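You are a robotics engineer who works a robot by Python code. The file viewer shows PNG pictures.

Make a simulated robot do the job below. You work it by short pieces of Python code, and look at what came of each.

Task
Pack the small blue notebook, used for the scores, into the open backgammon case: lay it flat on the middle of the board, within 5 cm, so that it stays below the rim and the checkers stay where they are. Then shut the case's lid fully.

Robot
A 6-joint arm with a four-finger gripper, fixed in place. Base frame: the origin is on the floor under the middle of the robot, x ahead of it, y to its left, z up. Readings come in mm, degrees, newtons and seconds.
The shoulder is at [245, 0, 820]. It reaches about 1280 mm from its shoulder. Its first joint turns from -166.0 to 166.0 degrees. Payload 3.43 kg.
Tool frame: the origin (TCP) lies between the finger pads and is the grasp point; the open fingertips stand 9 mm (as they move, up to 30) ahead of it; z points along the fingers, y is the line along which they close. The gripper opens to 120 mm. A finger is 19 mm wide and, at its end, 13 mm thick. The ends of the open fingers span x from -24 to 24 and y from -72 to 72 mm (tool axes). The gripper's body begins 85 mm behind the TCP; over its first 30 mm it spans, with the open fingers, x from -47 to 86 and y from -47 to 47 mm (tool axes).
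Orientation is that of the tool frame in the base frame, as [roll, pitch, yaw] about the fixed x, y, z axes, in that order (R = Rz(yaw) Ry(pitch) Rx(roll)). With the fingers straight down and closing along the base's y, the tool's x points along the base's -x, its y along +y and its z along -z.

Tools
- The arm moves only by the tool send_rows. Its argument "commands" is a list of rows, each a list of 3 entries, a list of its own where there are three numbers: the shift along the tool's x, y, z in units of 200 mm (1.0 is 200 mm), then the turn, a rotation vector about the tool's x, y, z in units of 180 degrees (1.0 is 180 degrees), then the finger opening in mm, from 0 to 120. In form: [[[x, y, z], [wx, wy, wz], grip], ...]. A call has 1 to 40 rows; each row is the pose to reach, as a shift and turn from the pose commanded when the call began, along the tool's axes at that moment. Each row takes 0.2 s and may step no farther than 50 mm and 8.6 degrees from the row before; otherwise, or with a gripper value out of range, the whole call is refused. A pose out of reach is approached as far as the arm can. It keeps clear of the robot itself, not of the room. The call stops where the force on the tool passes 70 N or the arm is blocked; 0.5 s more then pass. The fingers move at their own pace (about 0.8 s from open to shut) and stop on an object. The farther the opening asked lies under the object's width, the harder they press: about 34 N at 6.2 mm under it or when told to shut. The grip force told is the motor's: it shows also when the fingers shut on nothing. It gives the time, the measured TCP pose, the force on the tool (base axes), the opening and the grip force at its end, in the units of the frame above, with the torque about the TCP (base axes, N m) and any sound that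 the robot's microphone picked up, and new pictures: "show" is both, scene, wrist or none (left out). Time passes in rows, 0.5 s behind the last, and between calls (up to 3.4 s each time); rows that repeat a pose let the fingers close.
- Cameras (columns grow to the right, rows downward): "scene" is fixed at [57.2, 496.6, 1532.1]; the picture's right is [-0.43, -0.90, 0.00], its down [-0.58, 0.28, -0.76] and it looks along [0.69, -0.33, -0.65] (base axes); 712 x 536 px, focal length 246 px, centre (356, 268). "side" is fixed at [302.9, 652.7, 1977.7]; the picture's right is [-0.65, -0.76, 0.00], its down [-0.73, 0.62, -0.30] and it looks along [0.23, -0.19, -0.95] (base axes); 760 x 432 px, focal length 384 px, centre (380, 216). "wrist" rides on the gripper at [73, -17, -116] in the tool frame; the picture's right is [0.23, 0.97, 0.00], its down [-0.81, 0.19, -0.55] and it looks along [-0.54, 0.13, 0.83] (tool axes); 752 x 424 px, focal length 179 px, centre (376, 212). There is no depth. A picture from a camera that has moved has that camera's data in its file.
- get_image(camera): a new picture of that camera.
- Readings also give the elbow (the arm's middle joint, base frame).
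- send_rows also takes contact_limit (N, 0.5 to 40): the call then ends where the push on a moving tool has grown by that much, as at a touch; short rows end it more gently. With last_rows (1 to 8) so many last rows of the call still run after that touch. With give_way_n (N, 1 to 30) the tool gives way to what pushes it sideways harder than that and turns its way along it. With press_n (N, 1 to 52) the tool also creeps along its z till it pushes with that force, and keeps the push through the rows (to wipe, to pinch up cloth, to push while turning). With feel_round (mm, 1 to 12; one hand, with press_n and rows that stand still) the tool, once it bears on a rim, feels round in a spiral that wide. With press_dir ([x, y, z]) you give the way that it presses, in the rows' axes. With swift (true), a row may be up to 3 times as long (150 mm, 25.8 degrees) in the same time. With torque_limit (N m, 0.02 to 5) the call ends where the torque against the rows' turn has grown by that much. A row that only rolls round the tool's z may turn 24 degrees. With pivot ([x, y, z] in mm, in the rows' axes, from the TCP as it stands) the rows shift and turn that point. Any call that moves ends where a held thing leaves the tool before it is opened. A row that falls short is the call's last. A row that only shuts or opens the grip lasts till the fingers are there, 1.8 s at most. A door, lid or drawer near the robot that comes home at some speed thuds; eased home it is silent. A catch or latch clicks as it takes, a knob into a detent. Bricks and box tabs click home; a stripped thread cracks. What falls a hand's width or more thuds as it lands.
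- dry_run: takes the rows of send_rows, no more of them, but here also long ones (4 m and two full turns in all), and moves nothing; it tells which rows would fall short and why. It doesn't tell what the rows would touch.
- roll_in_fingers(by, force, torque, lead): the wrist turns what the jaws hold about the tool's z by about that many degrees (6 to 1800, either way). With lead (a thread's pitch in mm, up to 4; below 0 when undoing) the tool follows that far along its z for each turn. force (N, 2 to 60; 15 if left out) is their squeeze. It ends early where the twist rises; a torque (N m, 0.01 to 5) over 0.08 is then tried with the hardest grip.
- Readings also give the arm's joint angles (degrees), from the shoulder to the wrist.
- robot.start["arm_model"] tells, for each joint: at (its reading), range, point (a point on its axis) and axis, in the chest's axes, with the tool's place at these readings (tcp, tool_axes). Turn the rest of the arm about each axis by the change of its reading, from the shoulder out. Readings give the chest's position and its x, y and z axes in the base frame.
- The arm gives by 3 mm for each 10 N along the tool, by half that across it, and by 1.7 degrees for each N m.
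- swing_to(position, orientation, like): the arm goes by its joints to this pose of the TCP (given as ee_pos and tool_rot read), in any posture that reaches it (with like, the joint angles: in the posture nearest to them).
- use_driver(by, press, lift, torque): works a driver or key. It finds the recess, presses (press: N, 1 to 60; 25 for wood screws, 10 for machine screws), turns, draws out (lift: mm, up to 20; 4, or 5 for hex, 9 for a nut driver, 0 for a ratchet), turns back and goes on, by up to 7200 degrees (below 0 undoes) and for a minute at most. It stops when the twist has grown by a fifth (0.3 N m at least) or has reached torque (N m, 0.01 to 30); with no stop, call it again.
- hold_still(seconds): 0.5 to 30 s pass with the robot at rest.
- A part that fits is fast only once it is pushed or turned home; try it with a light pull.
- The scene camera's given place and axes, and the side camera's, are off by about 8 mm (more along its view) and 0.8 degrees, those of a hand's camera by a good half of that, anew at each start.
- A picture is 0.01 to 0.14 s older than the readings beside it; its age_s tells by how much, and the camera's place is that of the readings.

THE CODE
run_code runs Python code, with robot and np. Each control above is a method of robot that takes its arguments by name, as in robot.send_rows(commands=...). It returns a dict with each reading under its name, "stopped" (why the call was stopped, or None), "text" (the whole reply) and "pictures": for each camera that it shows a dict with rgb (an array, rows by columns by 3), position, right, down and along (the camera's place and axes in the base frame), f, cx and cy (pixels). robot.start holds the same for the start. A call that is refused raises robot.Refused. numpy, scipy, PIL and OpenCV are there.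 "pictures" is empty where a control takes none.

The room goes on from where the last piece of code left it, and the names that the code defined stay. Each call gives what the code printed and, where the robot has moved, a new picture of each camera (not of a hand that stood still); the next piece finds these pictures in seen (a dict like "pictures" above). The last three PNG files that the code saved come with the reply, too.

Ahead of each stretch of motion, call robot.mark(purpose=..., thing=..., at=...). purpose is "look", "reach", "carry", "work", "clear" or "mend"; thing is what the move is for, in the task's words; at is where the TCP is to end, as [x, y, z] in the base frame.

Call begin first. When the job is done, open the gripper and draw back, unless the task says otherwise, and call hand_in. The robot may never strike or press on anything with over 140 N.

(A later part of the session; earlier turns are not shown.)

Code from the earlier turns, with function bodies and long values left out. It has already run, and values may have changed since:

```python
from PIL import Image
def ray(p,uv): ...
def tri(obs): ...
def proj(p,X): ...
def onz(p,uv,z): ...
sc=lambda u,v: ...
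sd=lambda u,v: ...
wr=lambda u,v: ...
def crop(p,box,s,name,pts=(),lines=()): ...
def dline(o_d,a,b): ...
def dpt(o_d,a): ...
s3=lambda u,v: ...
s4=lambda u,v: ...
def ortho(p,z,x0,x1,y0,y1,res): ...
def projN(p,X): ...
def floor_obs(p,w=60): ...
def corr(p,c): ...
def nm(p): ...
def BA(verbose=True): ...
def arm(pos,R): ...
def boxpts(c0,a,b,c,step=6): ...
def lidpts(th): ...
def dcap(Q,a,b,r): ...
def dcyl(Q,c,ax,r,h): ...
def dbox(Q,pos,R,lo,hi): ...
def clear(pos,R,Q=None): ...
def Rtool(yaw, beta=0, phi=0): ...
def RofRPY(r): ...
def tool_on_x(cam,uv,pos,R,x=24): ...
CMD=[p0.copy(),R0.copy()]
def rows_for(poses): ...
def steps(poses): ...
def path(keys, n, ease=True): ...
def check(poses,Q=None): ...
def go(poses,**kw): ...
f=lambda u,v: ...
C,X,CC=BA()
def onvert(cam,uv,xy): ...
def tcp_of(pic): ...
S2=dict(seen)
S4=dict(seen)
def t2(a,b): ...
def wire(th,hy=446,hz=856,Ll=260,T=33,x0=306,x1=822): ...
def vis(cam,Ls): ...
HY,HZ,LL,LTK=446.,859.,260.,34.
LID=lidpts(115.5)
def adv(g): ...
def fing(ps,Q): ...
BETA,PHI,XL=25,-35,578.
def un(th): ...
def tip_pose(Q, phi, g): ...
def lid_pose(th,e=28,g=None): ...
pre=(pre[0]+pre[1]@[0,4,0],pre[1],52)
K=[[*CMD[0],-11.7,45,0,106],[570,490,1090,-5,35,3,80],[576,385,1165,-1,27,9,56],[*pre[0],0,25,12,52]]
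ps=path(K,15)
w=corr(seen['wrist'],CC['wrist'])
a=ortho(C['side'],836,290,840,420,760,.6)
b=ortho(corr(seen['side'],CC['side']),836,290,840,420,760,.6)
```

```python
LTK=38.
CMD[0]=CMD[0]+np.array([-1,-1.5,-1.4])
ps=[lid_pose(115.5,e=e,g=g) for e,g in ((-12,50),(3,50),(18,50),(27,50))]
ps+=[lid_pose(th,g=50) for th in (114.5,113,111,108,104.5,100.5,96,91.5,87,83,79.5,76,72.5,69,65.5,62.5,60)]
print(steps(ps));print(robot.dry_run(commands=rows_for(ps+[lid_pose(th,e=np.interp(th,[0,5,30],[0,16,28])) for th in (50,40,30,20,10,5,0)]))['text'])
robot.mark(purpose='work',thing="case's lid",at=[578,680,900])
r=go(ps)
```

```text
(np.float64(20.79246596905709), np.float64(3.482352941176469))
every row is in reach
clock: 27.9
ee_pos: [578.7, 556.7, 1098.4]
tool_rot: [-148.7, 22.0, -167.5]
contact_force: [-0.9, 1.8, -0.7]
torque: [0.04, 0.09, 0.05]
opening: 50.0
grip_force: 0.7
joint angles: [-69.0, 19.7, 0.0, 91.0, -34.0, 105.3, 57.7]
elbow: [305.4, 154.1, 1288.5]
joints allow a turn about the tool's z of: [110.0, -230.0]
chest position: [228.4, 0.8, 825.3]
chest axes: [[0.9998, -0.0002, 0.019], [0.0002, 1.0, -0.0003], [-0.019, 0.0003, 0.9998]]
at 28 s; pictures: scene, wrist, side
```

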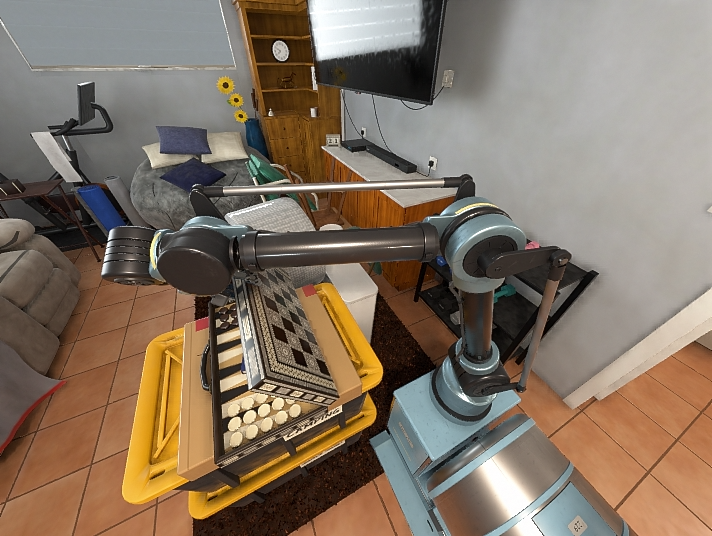

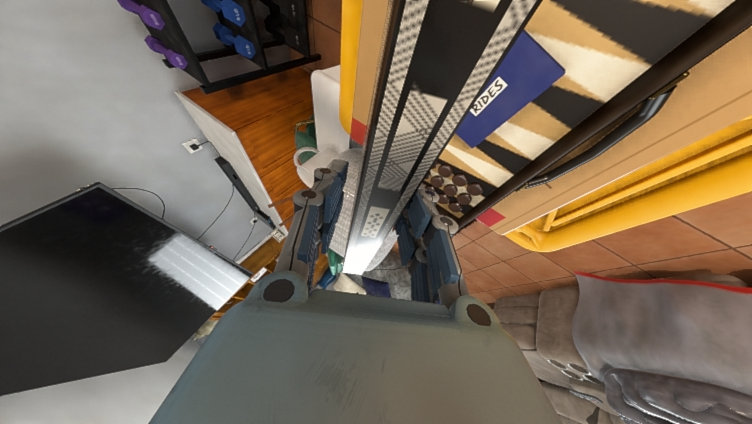

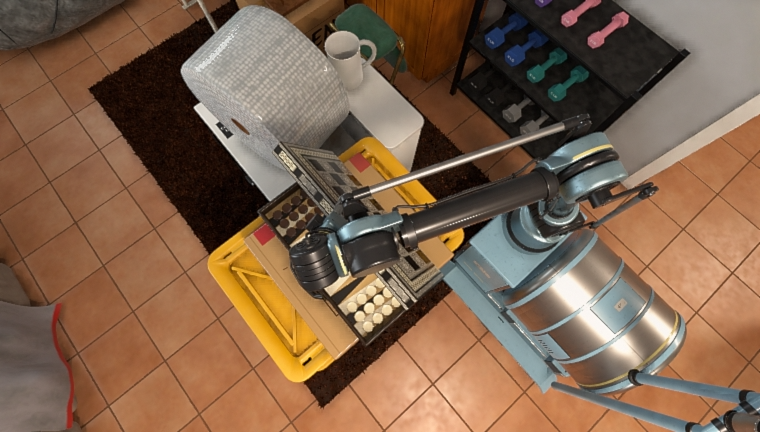

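```python
S7=dict(seen);w=corr(seen['wrist'],CC['wrist']);print(tcp_of(seen['wrist'])[0],CMD[0])
crop(w,(270,0,752,300),3.3,'a.png',lines=vis(w,wire(60,hz=859,T=38)+wire(0,hz=859,T=-38)))
s=corr(seen['scene'],CC['scene'])
crop(s,(190,330,360,490),7,'b.png',lines=vis(s,wire(60,hz=859,T=38)+wire(0,hz=859,T=-38)))
crop(w,(470,0,752,230),5.5,'c.png')
```

```text
[ 578.38190399  556.91329083 1099.72075251] [ 578.         555.3201071 1098.4257241]
at 28 s; pictures: a.png, b.png, c.png
```

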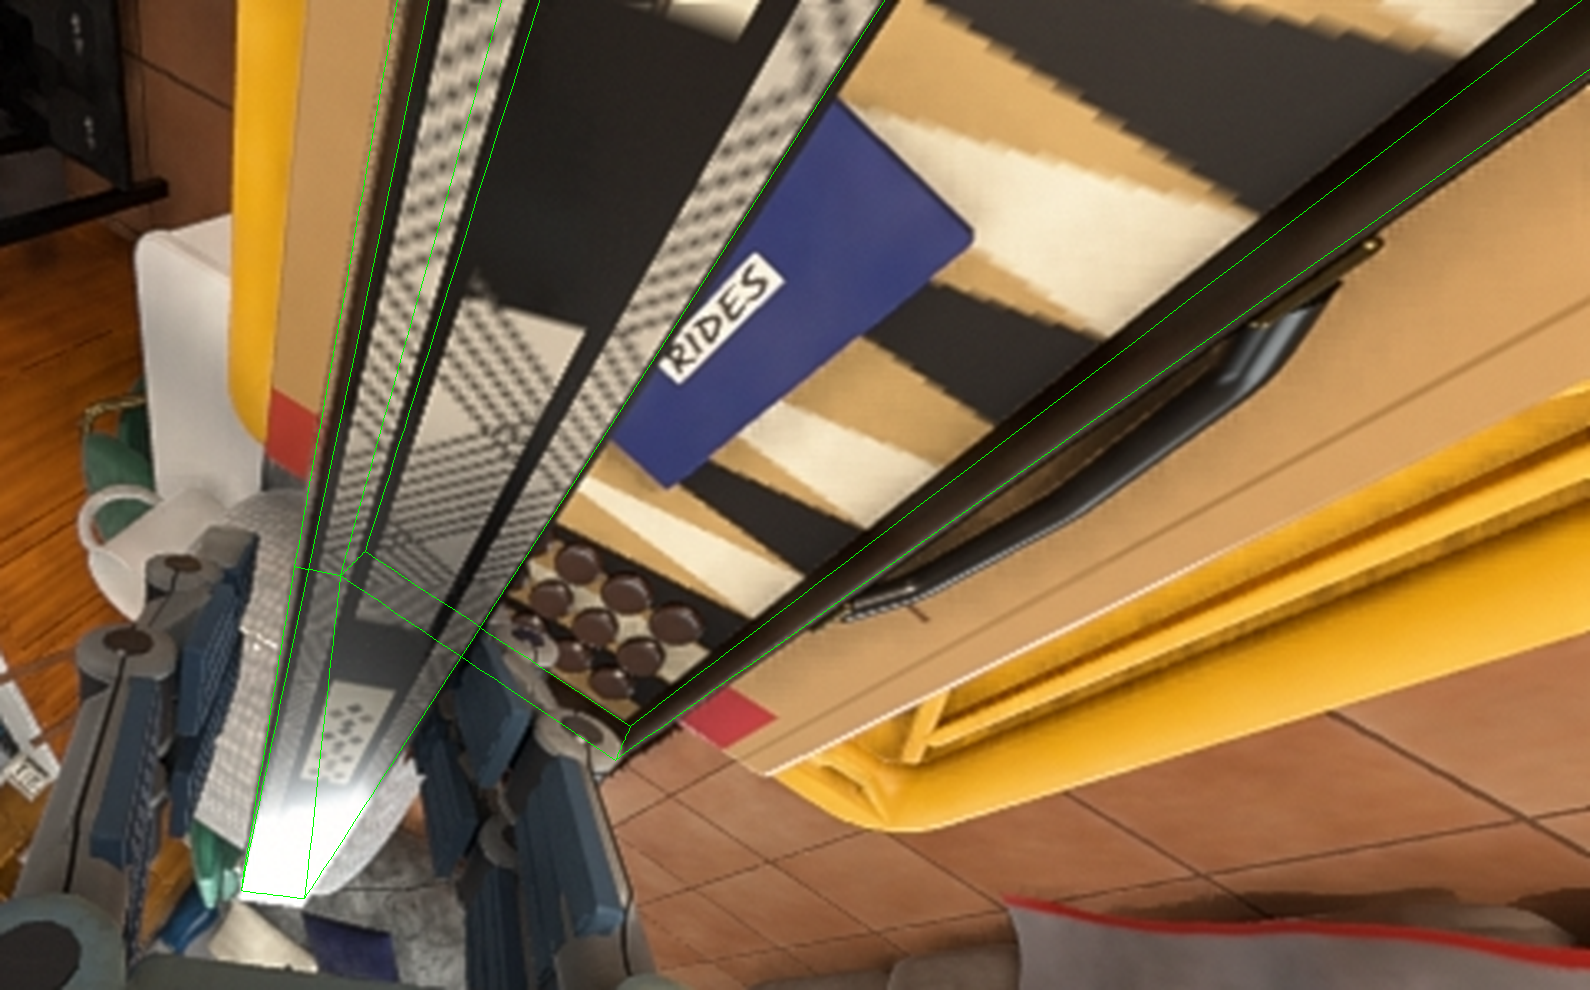

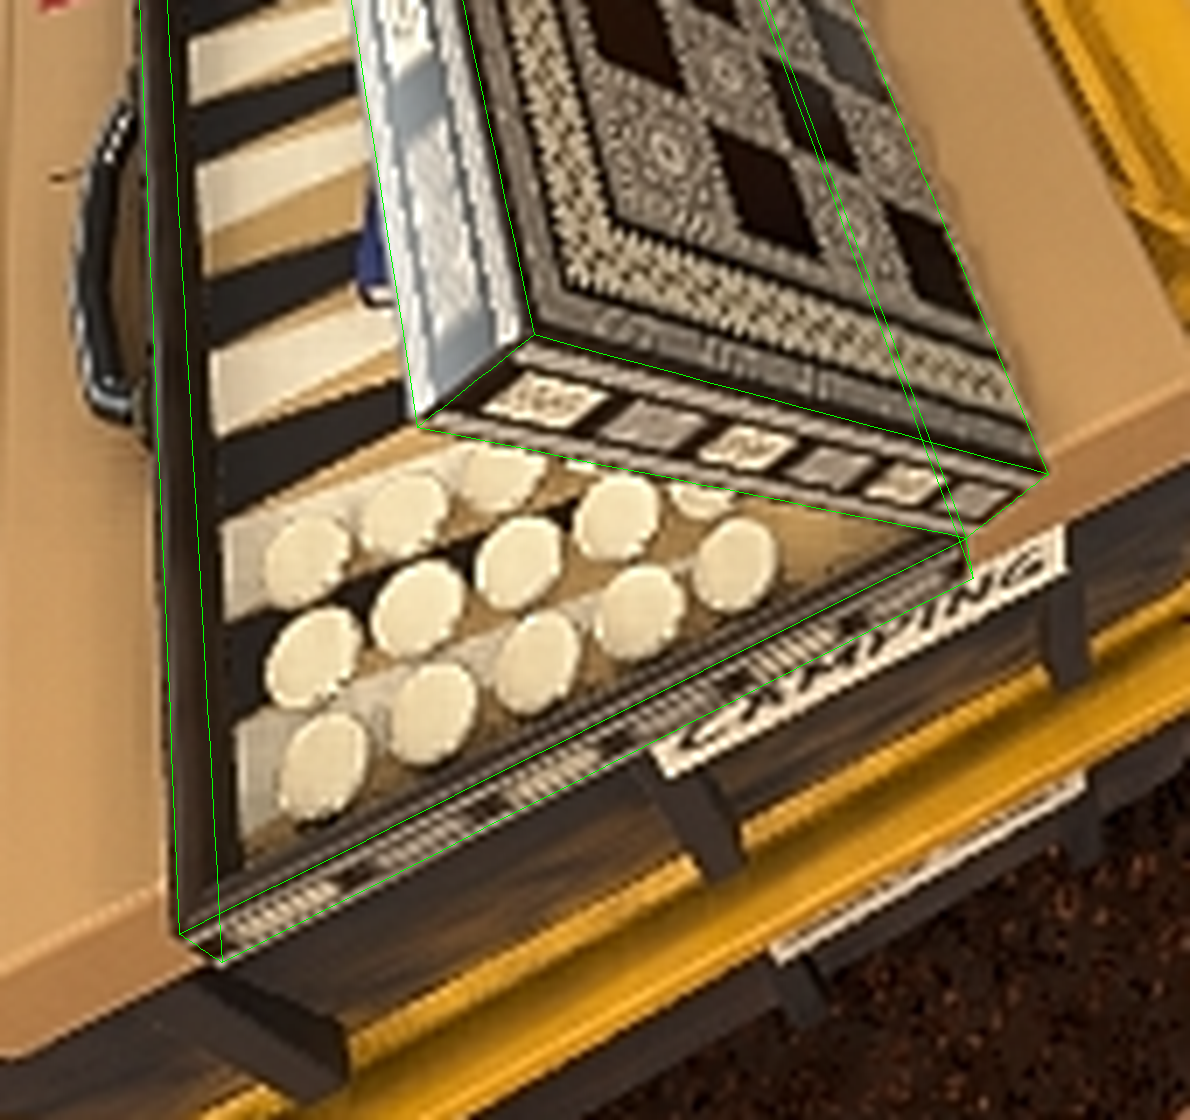

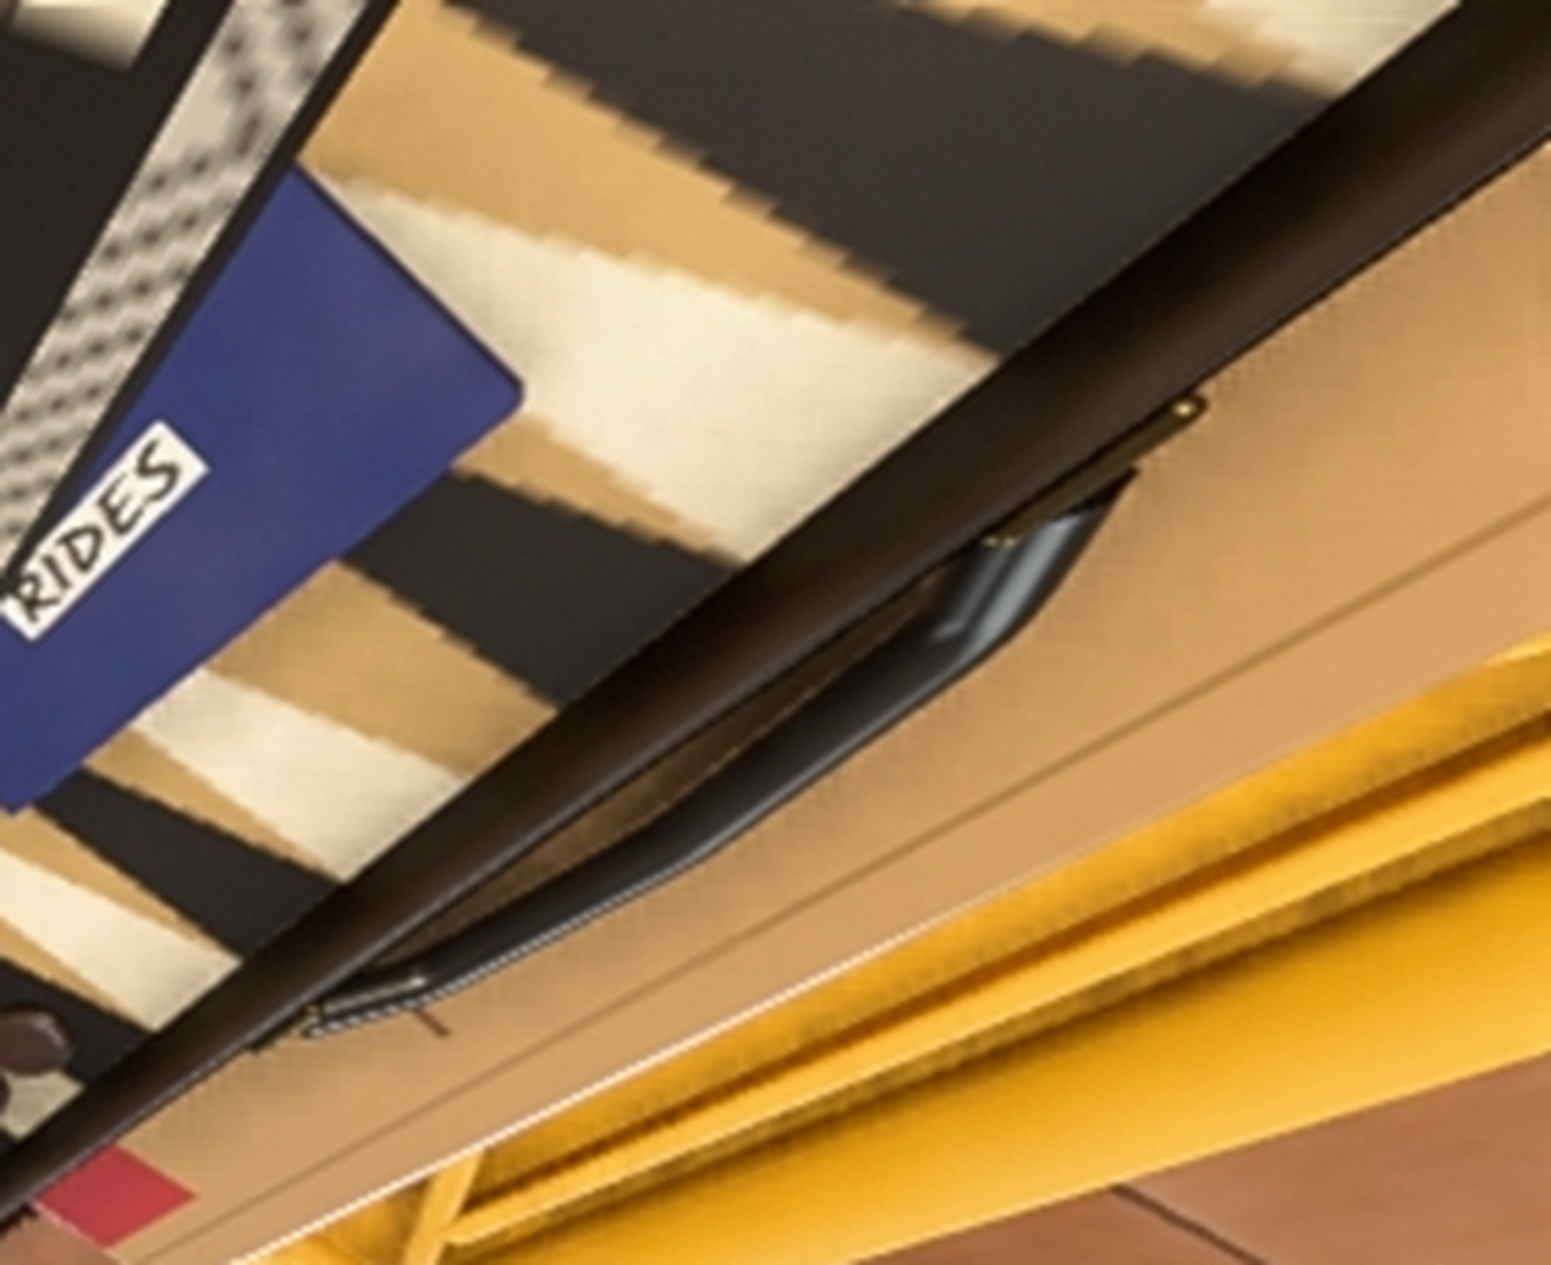

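```python
ths=(58,55,51,46.5,42,37,32,27.5,23,19,15.5,12.5,10.5,9)
gs=(54,58,62,66,70,74,79,83,87,91,95,95,95,95)
ps=[lid_pose(th,e=np.interp(th,[9,35],[23,28]),g=g) for th,g in zip(ths,gs)]
print(steps(ps),[round(lid_pose(th,e=np.interp(th,[9,35],[23,28]))[2]) for th in ths])
robot.mark(purpose='work',thing="case's lid",at=[578,690,895])
r=go(ps)
```

```text
(np.float64(20.962995230152632), np.float64(2.3999999999999986)) [49, 50, 51, 54, 57, 61, 66, 70, 75, 80, 85, 90, 93, 96]
clock: 31.1
ee_pos: [579.1, 665.8, 927.0]
tool_rot: [-142.3, 20.1, -165.1]
contact_force: [-0.2, 2.0, -3.3]
torque: [-0.12, 0.03, 0.0]
opening: 94.8
grip_force: 1.6
joint angles: [-72.3, 37.8, 0.0, 105.3, -36.0, 111.9, 56.8]
elbow: [337.8, 294.9, 1212.9]
joints allow a turn about the tool's z of: [110.0, -230.0]
chest position: [228.5, 0.9, 825.3]
chest axes: [[0.9998, -0.0002, 0.0189], [0.0002, 1.0, -0.0003], [-0.0189, 0.0003, 0.9998]]
at 31 s; pictures: scene, wrist, side
```

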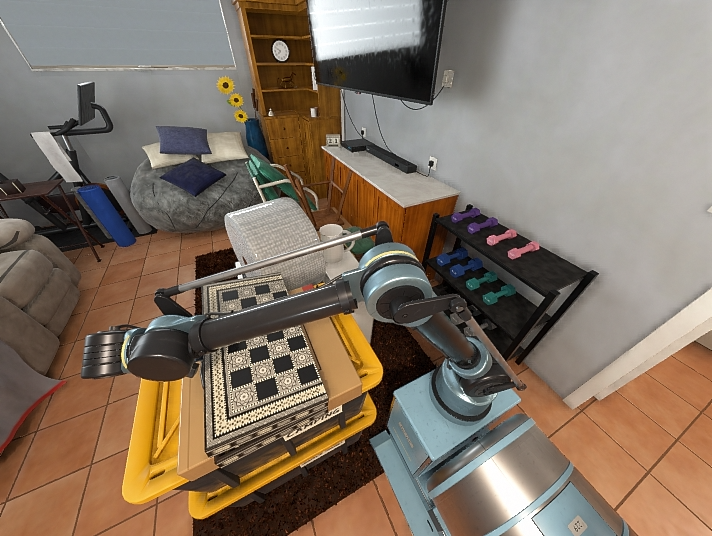

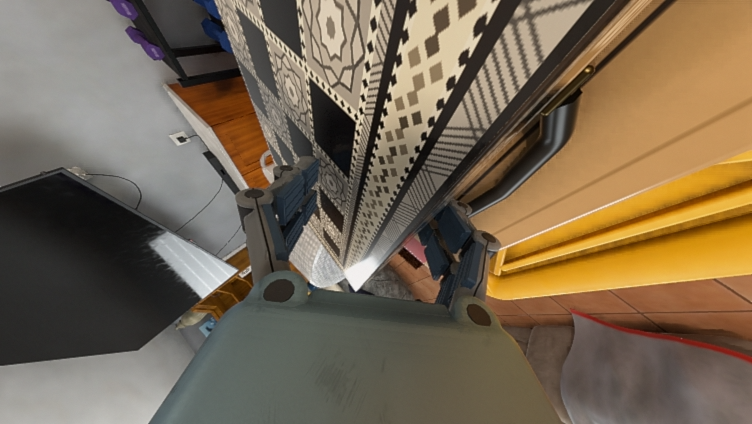

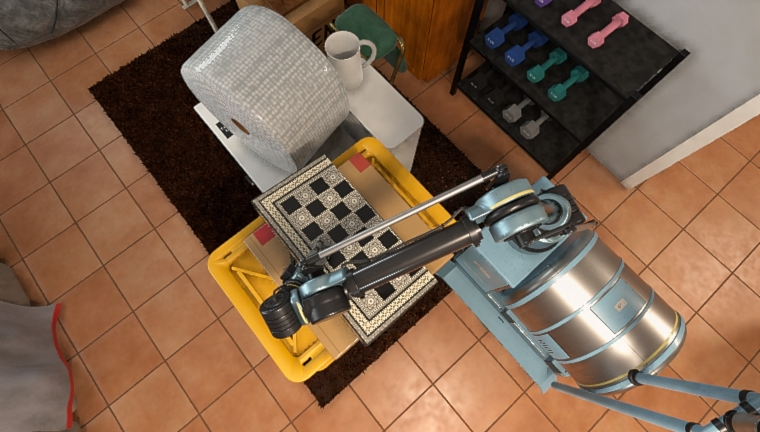

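```python
S8=dict(seen);w=corr(seen['wrist'],CC['wrist']);tp,tR=tcp_of(seen['wrist']);print(tp,CMD[0],w['position'])
print('pad corner',CMD[0]+CMD[1]@[24,47.5,2.3+adv(95)])
w2=dict(w);w2['rgb']=(255*(w['rgb']/255.)**.55).astype('u1')
crop(w2,(390,0,690,260),5,'a.png',lines=vis(w,[wire(9,hz=859,T=38)[1]]+wire(0,hz=859,T=-38)[1:3]))
crop(w2,(390,0,690,260),5,'b.png')
# front top edge from earlier silhouettes
def yz_line(pic,uv):
    o,d=ray(corr(pic,CC['wrist']),uv);return o[1:],d[1:]/np.linalg.norm(d[1:])
def at_y(l,y): return (l[0]+l[1]*(y-l[0][0])/l[1][0]).round(1)
def at_z(l,z): return (l[0]+l[1]*(z-l[0][1])/l[1][1]).round(1)
print('S4',at_y(yz_line(S4['wrist'],(1650/2.2,322/2.2)),707),'S2',at_y(yz_line(S2['wrist'],(2/4.5,200+409/4.5)),707))
print('S7',[at_z(yz_line(S7['wrist'],(470+u/5.5,v/5.5)),859) for u,v in [(1548,143),(1300,322),(700,745),(200,1085)]])
s=corr(seen['scene'],CC['scene'])
crop(s,(190,380,340,480),9,'c.png',lines=vis(s,wire(9,hz=859,T=38)[4:8]+wire(0,hz=859,T=-38)[4:8]))
```

```text
[579.80727614 665.51934696 926.6150549 ] [578.         663.72622057 926.68501655] [461.17550087 696.62057475 999.64555092]
pad corner [562.11146888 689.60671052 880.83246389]
S4 [707.  858.9] S2 [707.  859.3]
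S7 [array([709.1, 859. ]), array([709.8, 859. ]), array([711., 859.]), array([709.5, 859. ])]
at 31 s; pictures: a.png, b.png, c.png
```

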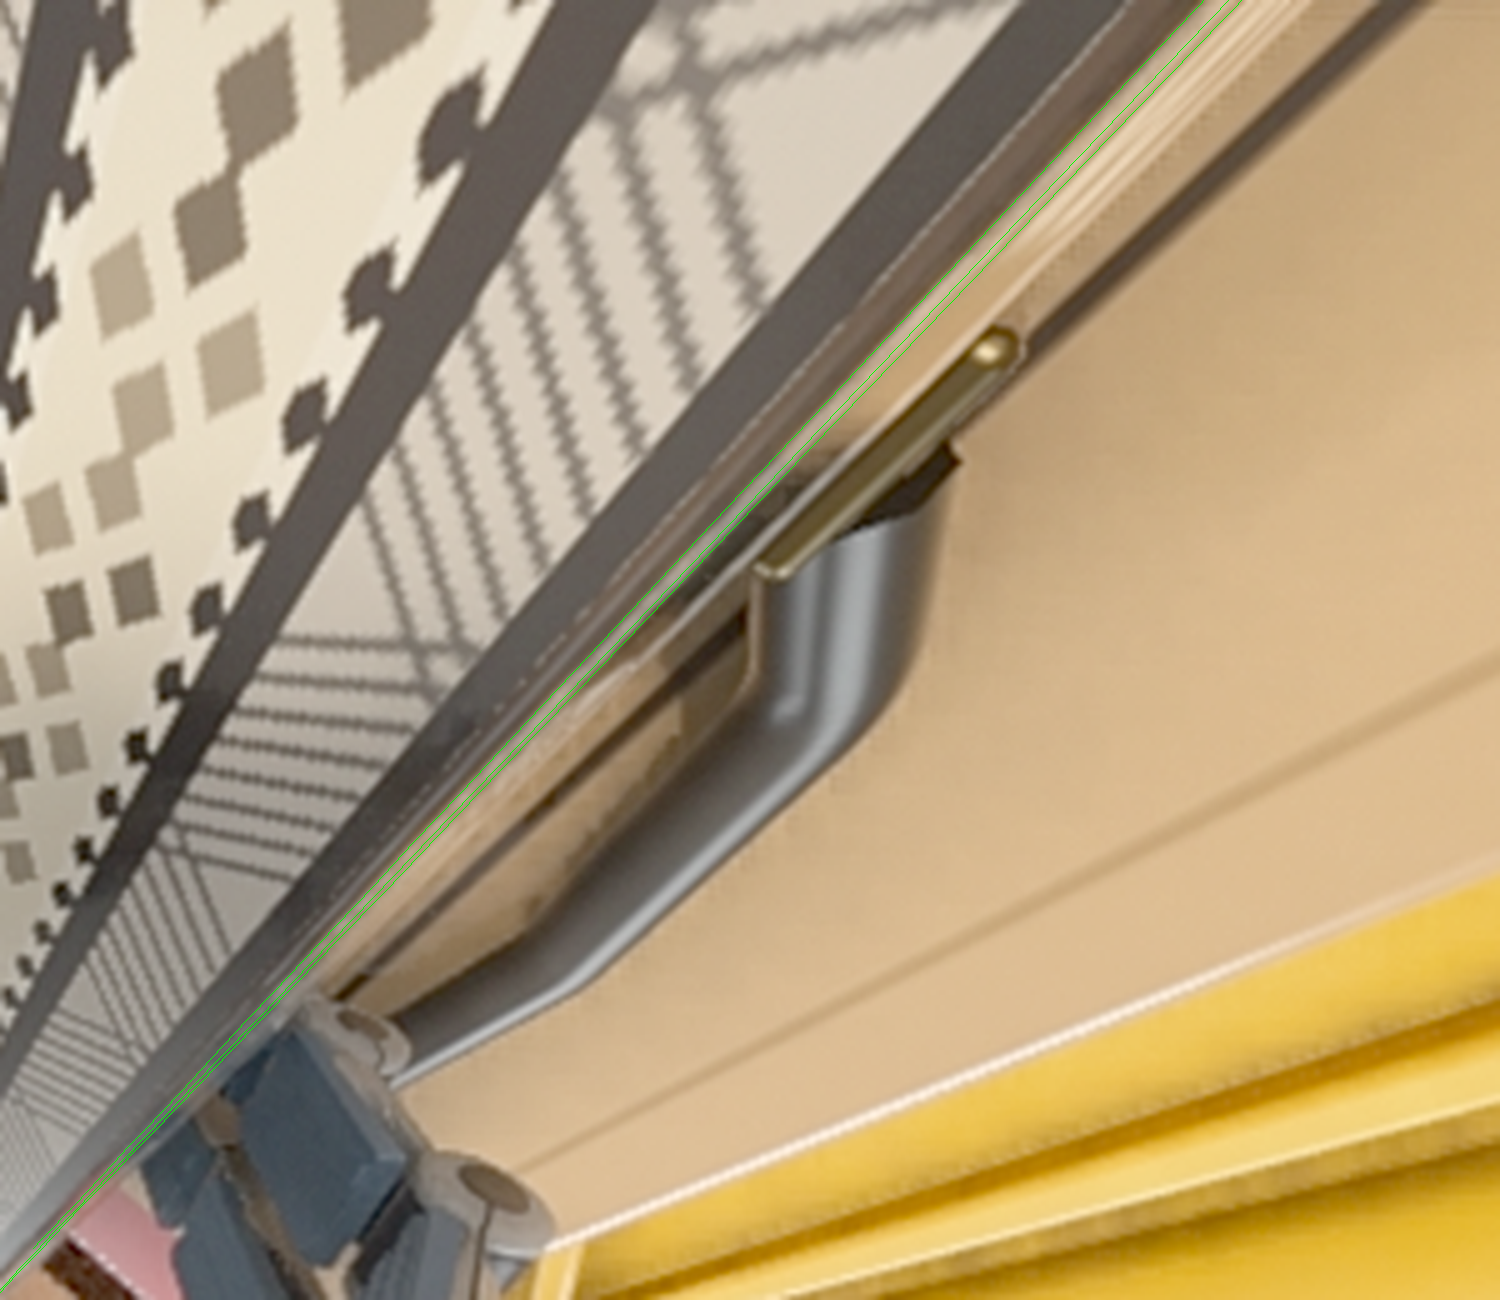

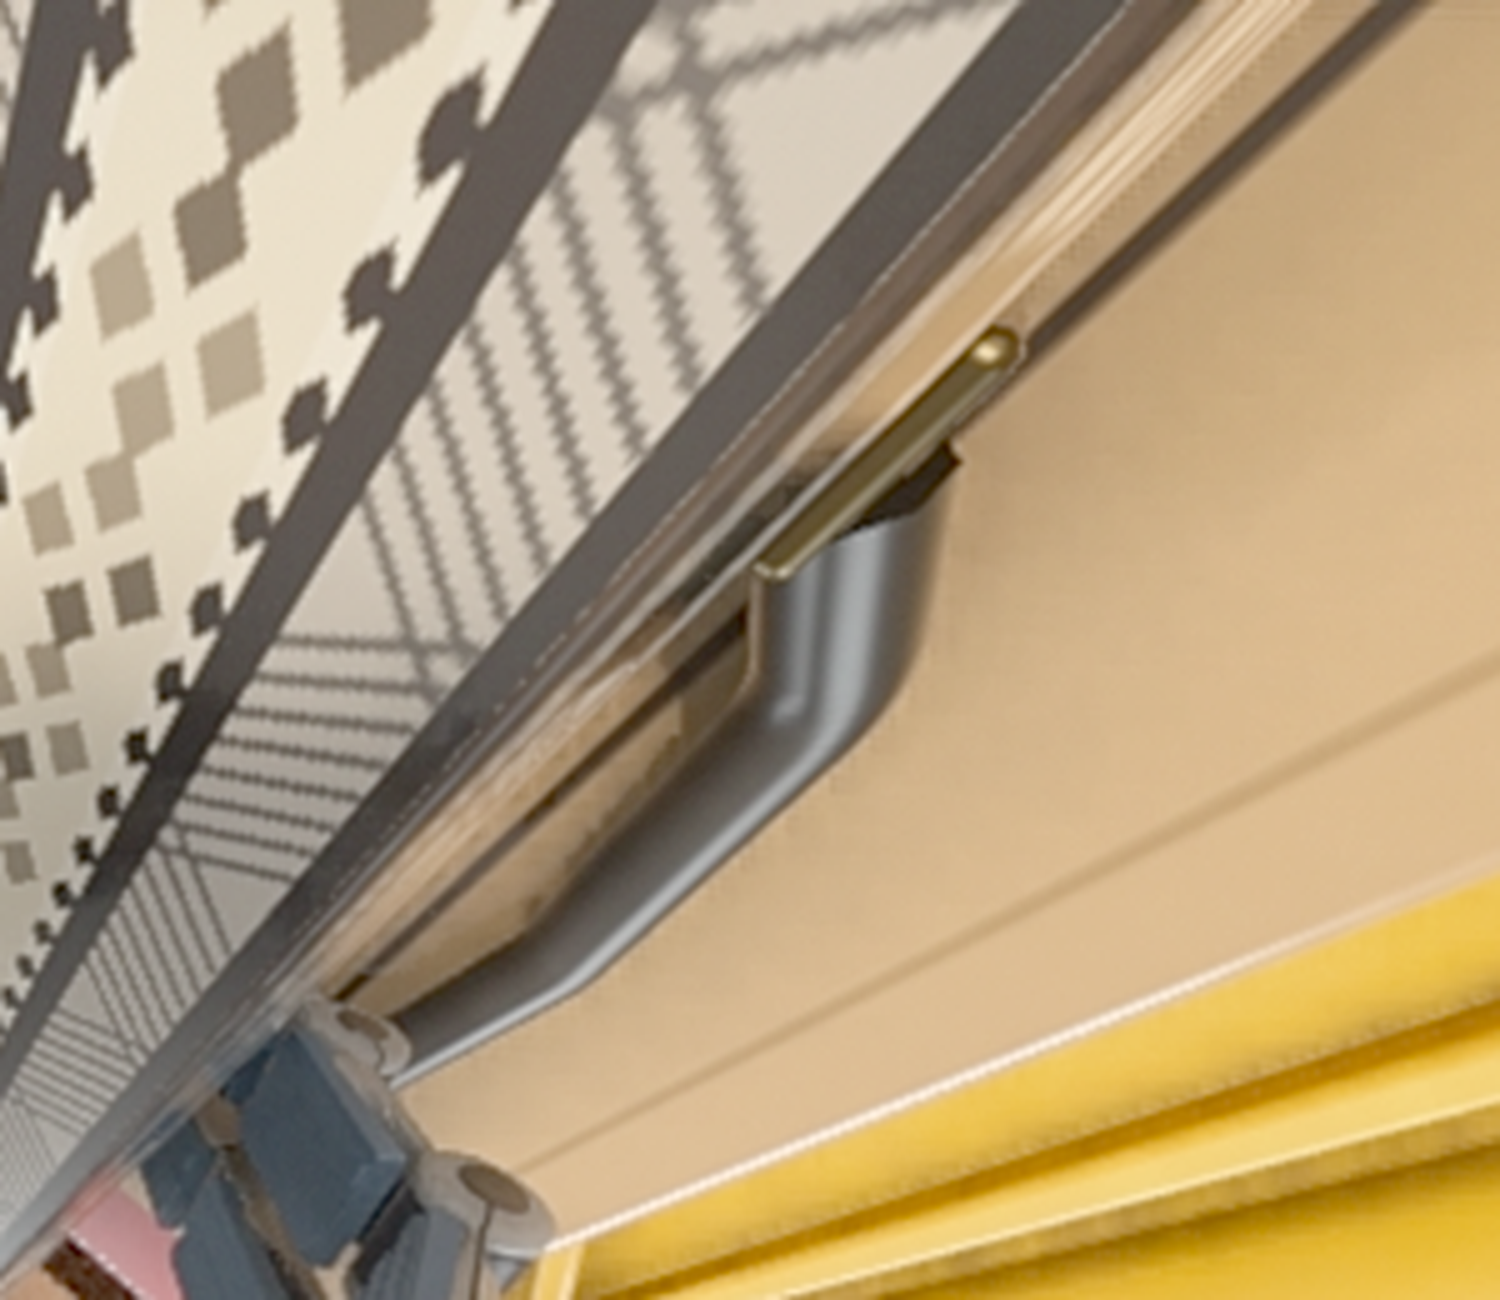

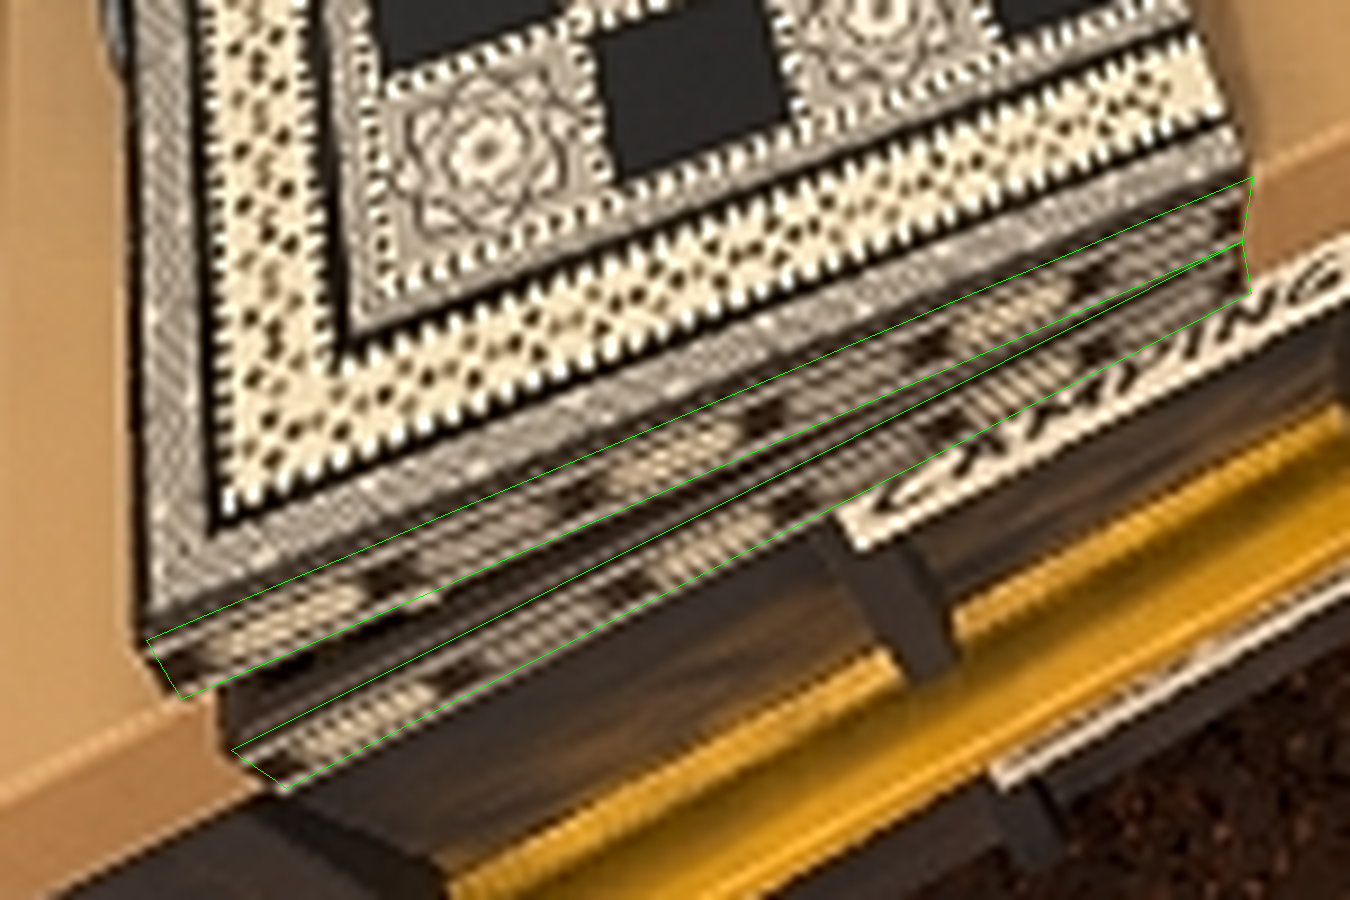

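```python
CMD[0]=CMD[0]+np.array([1,1.7,0.3]);XL=579.
tpz=lambda y,z:tip_pose(np.array([0,y,z]),PHI,95)
ps=[tpz(*q) for q in [(694,880),(698,878),(701.5,876),(704,873.5),(704.5,871.5),(704.5,870),(704.5,868.8),(704.5,867.6),(704.5,866.4),(704.5,865.2),(704.5,864),(704.5,863)]]
robot.mark(purpose='work',thing="case's lid",at=ps[-1][0].round().tolist())
r=go(ps,contact_limit=3)
print('pad corner',CMD[0]+CMD[1]@[24,47.5,2.3+adv(95)])
```

```text
clock: 32.2
ee_pos: [579.6, 669.3, 923.1]
tool_rot: [-142.3, 19.9, -165.1]
contact_force: [-0.4, 7.1, -5.6]
torque: [0.04, 0.1, 0.08]
opening: 96.1
grip_force: 4.4
joint angles: [-72.3, 38.2, 0.0, 105.3, -35.8, 111.8, 56.6]
elbow: [339.8, 294.4, 1211.5]
joints allow a turn about the tool's z of: [110.0, -230.0]
chest position: [228.5, 1.0, 825.3]
chest axes: [[0.9998, -0.0002, 0.0189], [0.0002, 1.0, -0.0004], [-0.0189, 0.0004, 0.9998]]
stopped in row 3: the force on the tool changed by as much as was asked; the commanded pose now lies on the row's line, as far along as the tool got
pad corner [563.4746758  695.12145646 877.29685521]
at 32 s; pictures: scene, wrist, side
```

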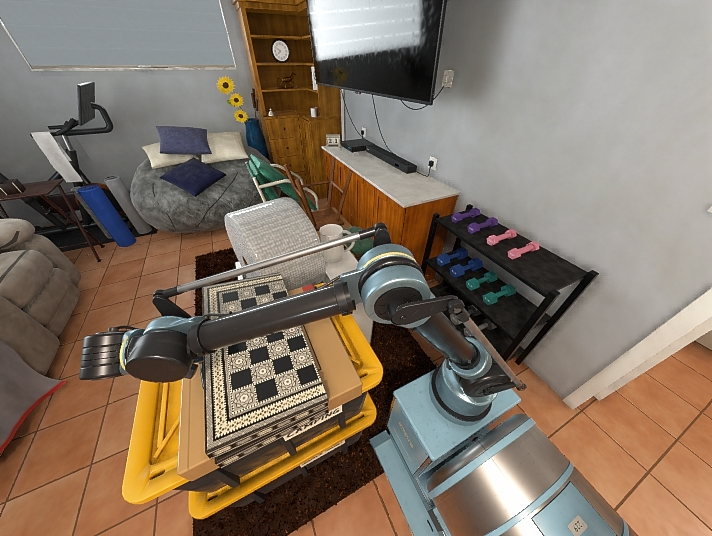

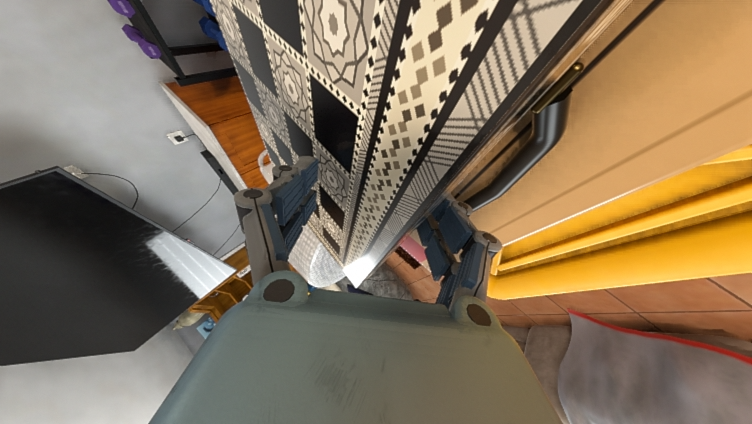

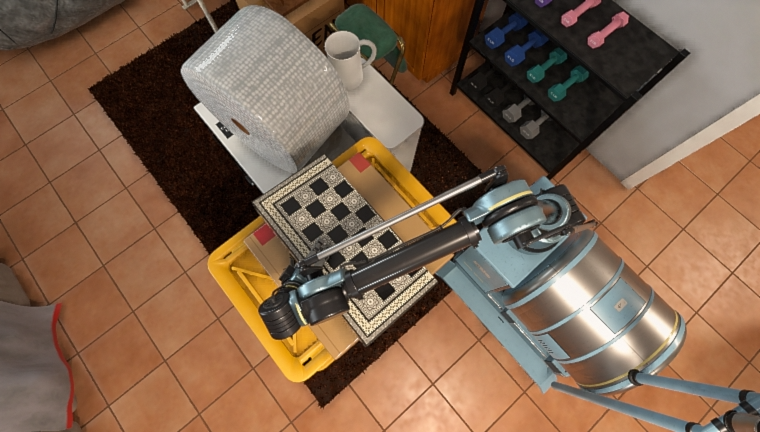

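```python
tp,tR=tcp_of(seen['wrist']);print(tp+tR@[24,47.5,2.3+adv(95)])
CMD[0],CMD[1],_=tpz(695,879.4)
ps=[tpz(*q) for q in [(697,877.5),(699.5,875),(701.5,872.5),(703,870.5),(704,868.8)]]
r=go(ps)
print('pad corner',np.array(r['ee_pos'])+RofRPY(r['tool_rot'])@[24,47.5,2.3+adv(95)])
```

```text
[562.93568044 696.30878804 879.04523186]
clock: 33.4
ee_pos: [580.4, 677.9, 914.4]
tool_rot: [-142.6, 20.0, -165.0]
contact_force: [0.3, 2.1, -4.2]
torque: [-0.04, 0.01, -0.01]
opening: 95.2
grip_force: 1.2
joint angles: [-72.5, 39.5, 0.0, 105.7, -35.8, 111.8, 57.0]
elbow: [338.9, 303.3, 1203.6]
joints allow a turn about the tool's z of: [110.0, -230.0]
chest position: [228.5, 0.8, 825.3]
chest axes: [[0.9998, -0.0002, 0.0189], [0.0002, 1.0, -0.0003], [-0.0189, 0.0003, 0.9998]]
pad corner [564.20221102 703.90246888 868.72500672]
at 33 s; pictures: scene, wrist, side
```

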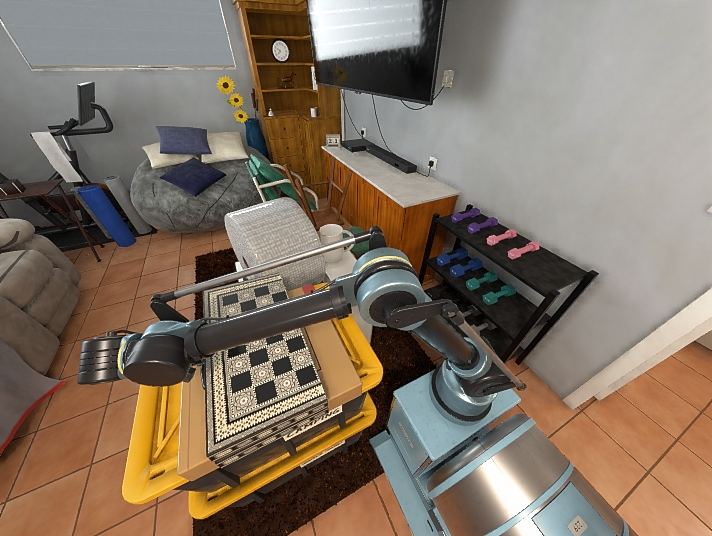

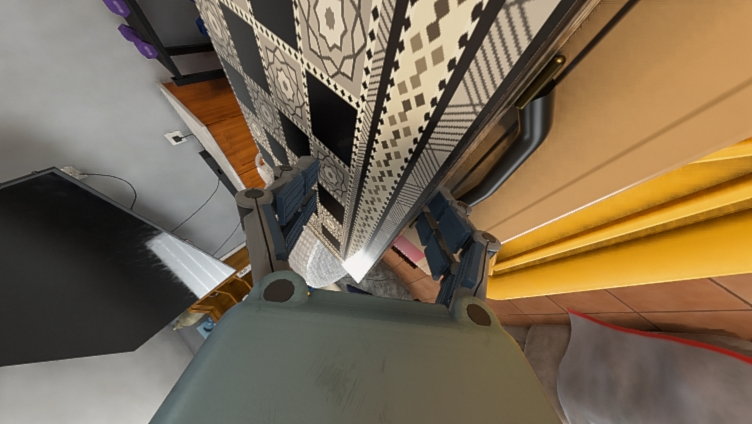

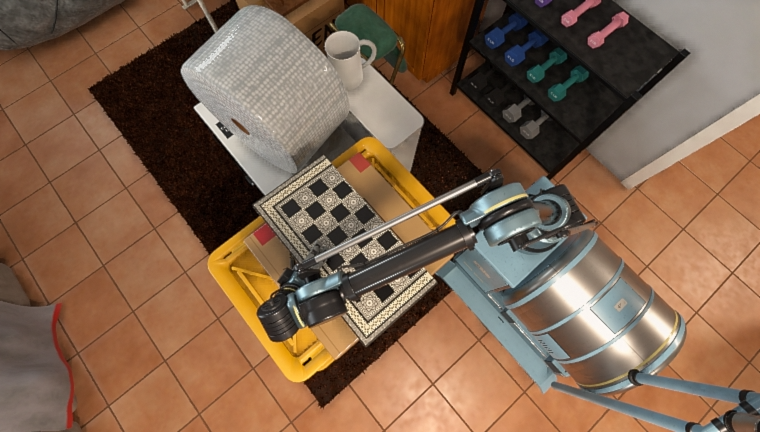

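```python
ps=[tpz(*q) for q in [(705.3,866.5),(706.6,864.8),(707.8,863.6),(709,862.7),(710.2,861.9),(711.4,861.1),(712.6,860.4),(714,860),(716,860),(719,861)]]
robot.mark(purpose='work',thing="case's lid",at=ps[-1][0].round().tolist())
r=go(ps,show='both')
print('pad corner',np.array(r['ee_pos'])+RofRPY(r['tool_rot'])@[24,47.5,2.3+adv(95)])
w=corr(r['pictures']['wrist'],CC['wrist']);w['rgb']=(255*(w['rgb']/255.)**.6).astype('u1')
crop(w,(300,0,660,300),4,'a.png',lines=vis(w,wire(0,hz=859,T=38,Ll=264)[1:3]))
s=corr(r['pictures']['scene'],CC['scene'])
crop(s,(190,380,340,480),9,'c.png')
```

```text
clock: 35.7
ee_pos: [579.4, 692.7, 908.1]
tool_rot: [-142.6, 20.1, -165.1]
contact_force: [0.0, 0.4, -0.1]
torque: [-0.02, -0.02, 0.02]
opening: 94.4
grip_force: 0.1
joint angles: [-72.8, 41.5, 0.0, 105.1, -35.7, 112.0, 57.4]
elbow: [339.6, 315.7, 1192.8]
joints allow a turn about the tool's z of: [110.0, -230.0]
chest position: [228.5, 0.7, 825.3]
chest axes: [[0.9998, -0.0002, 0.019], [0.0002, 1.0, -0.0001], [-0.019, 0.0002, 0.9998]]
heard: thud
pad corner [563.3246691  718.75120131 862.40951507]
at 36 s; pictures: scene, wrist, side, a.png, c.png
```

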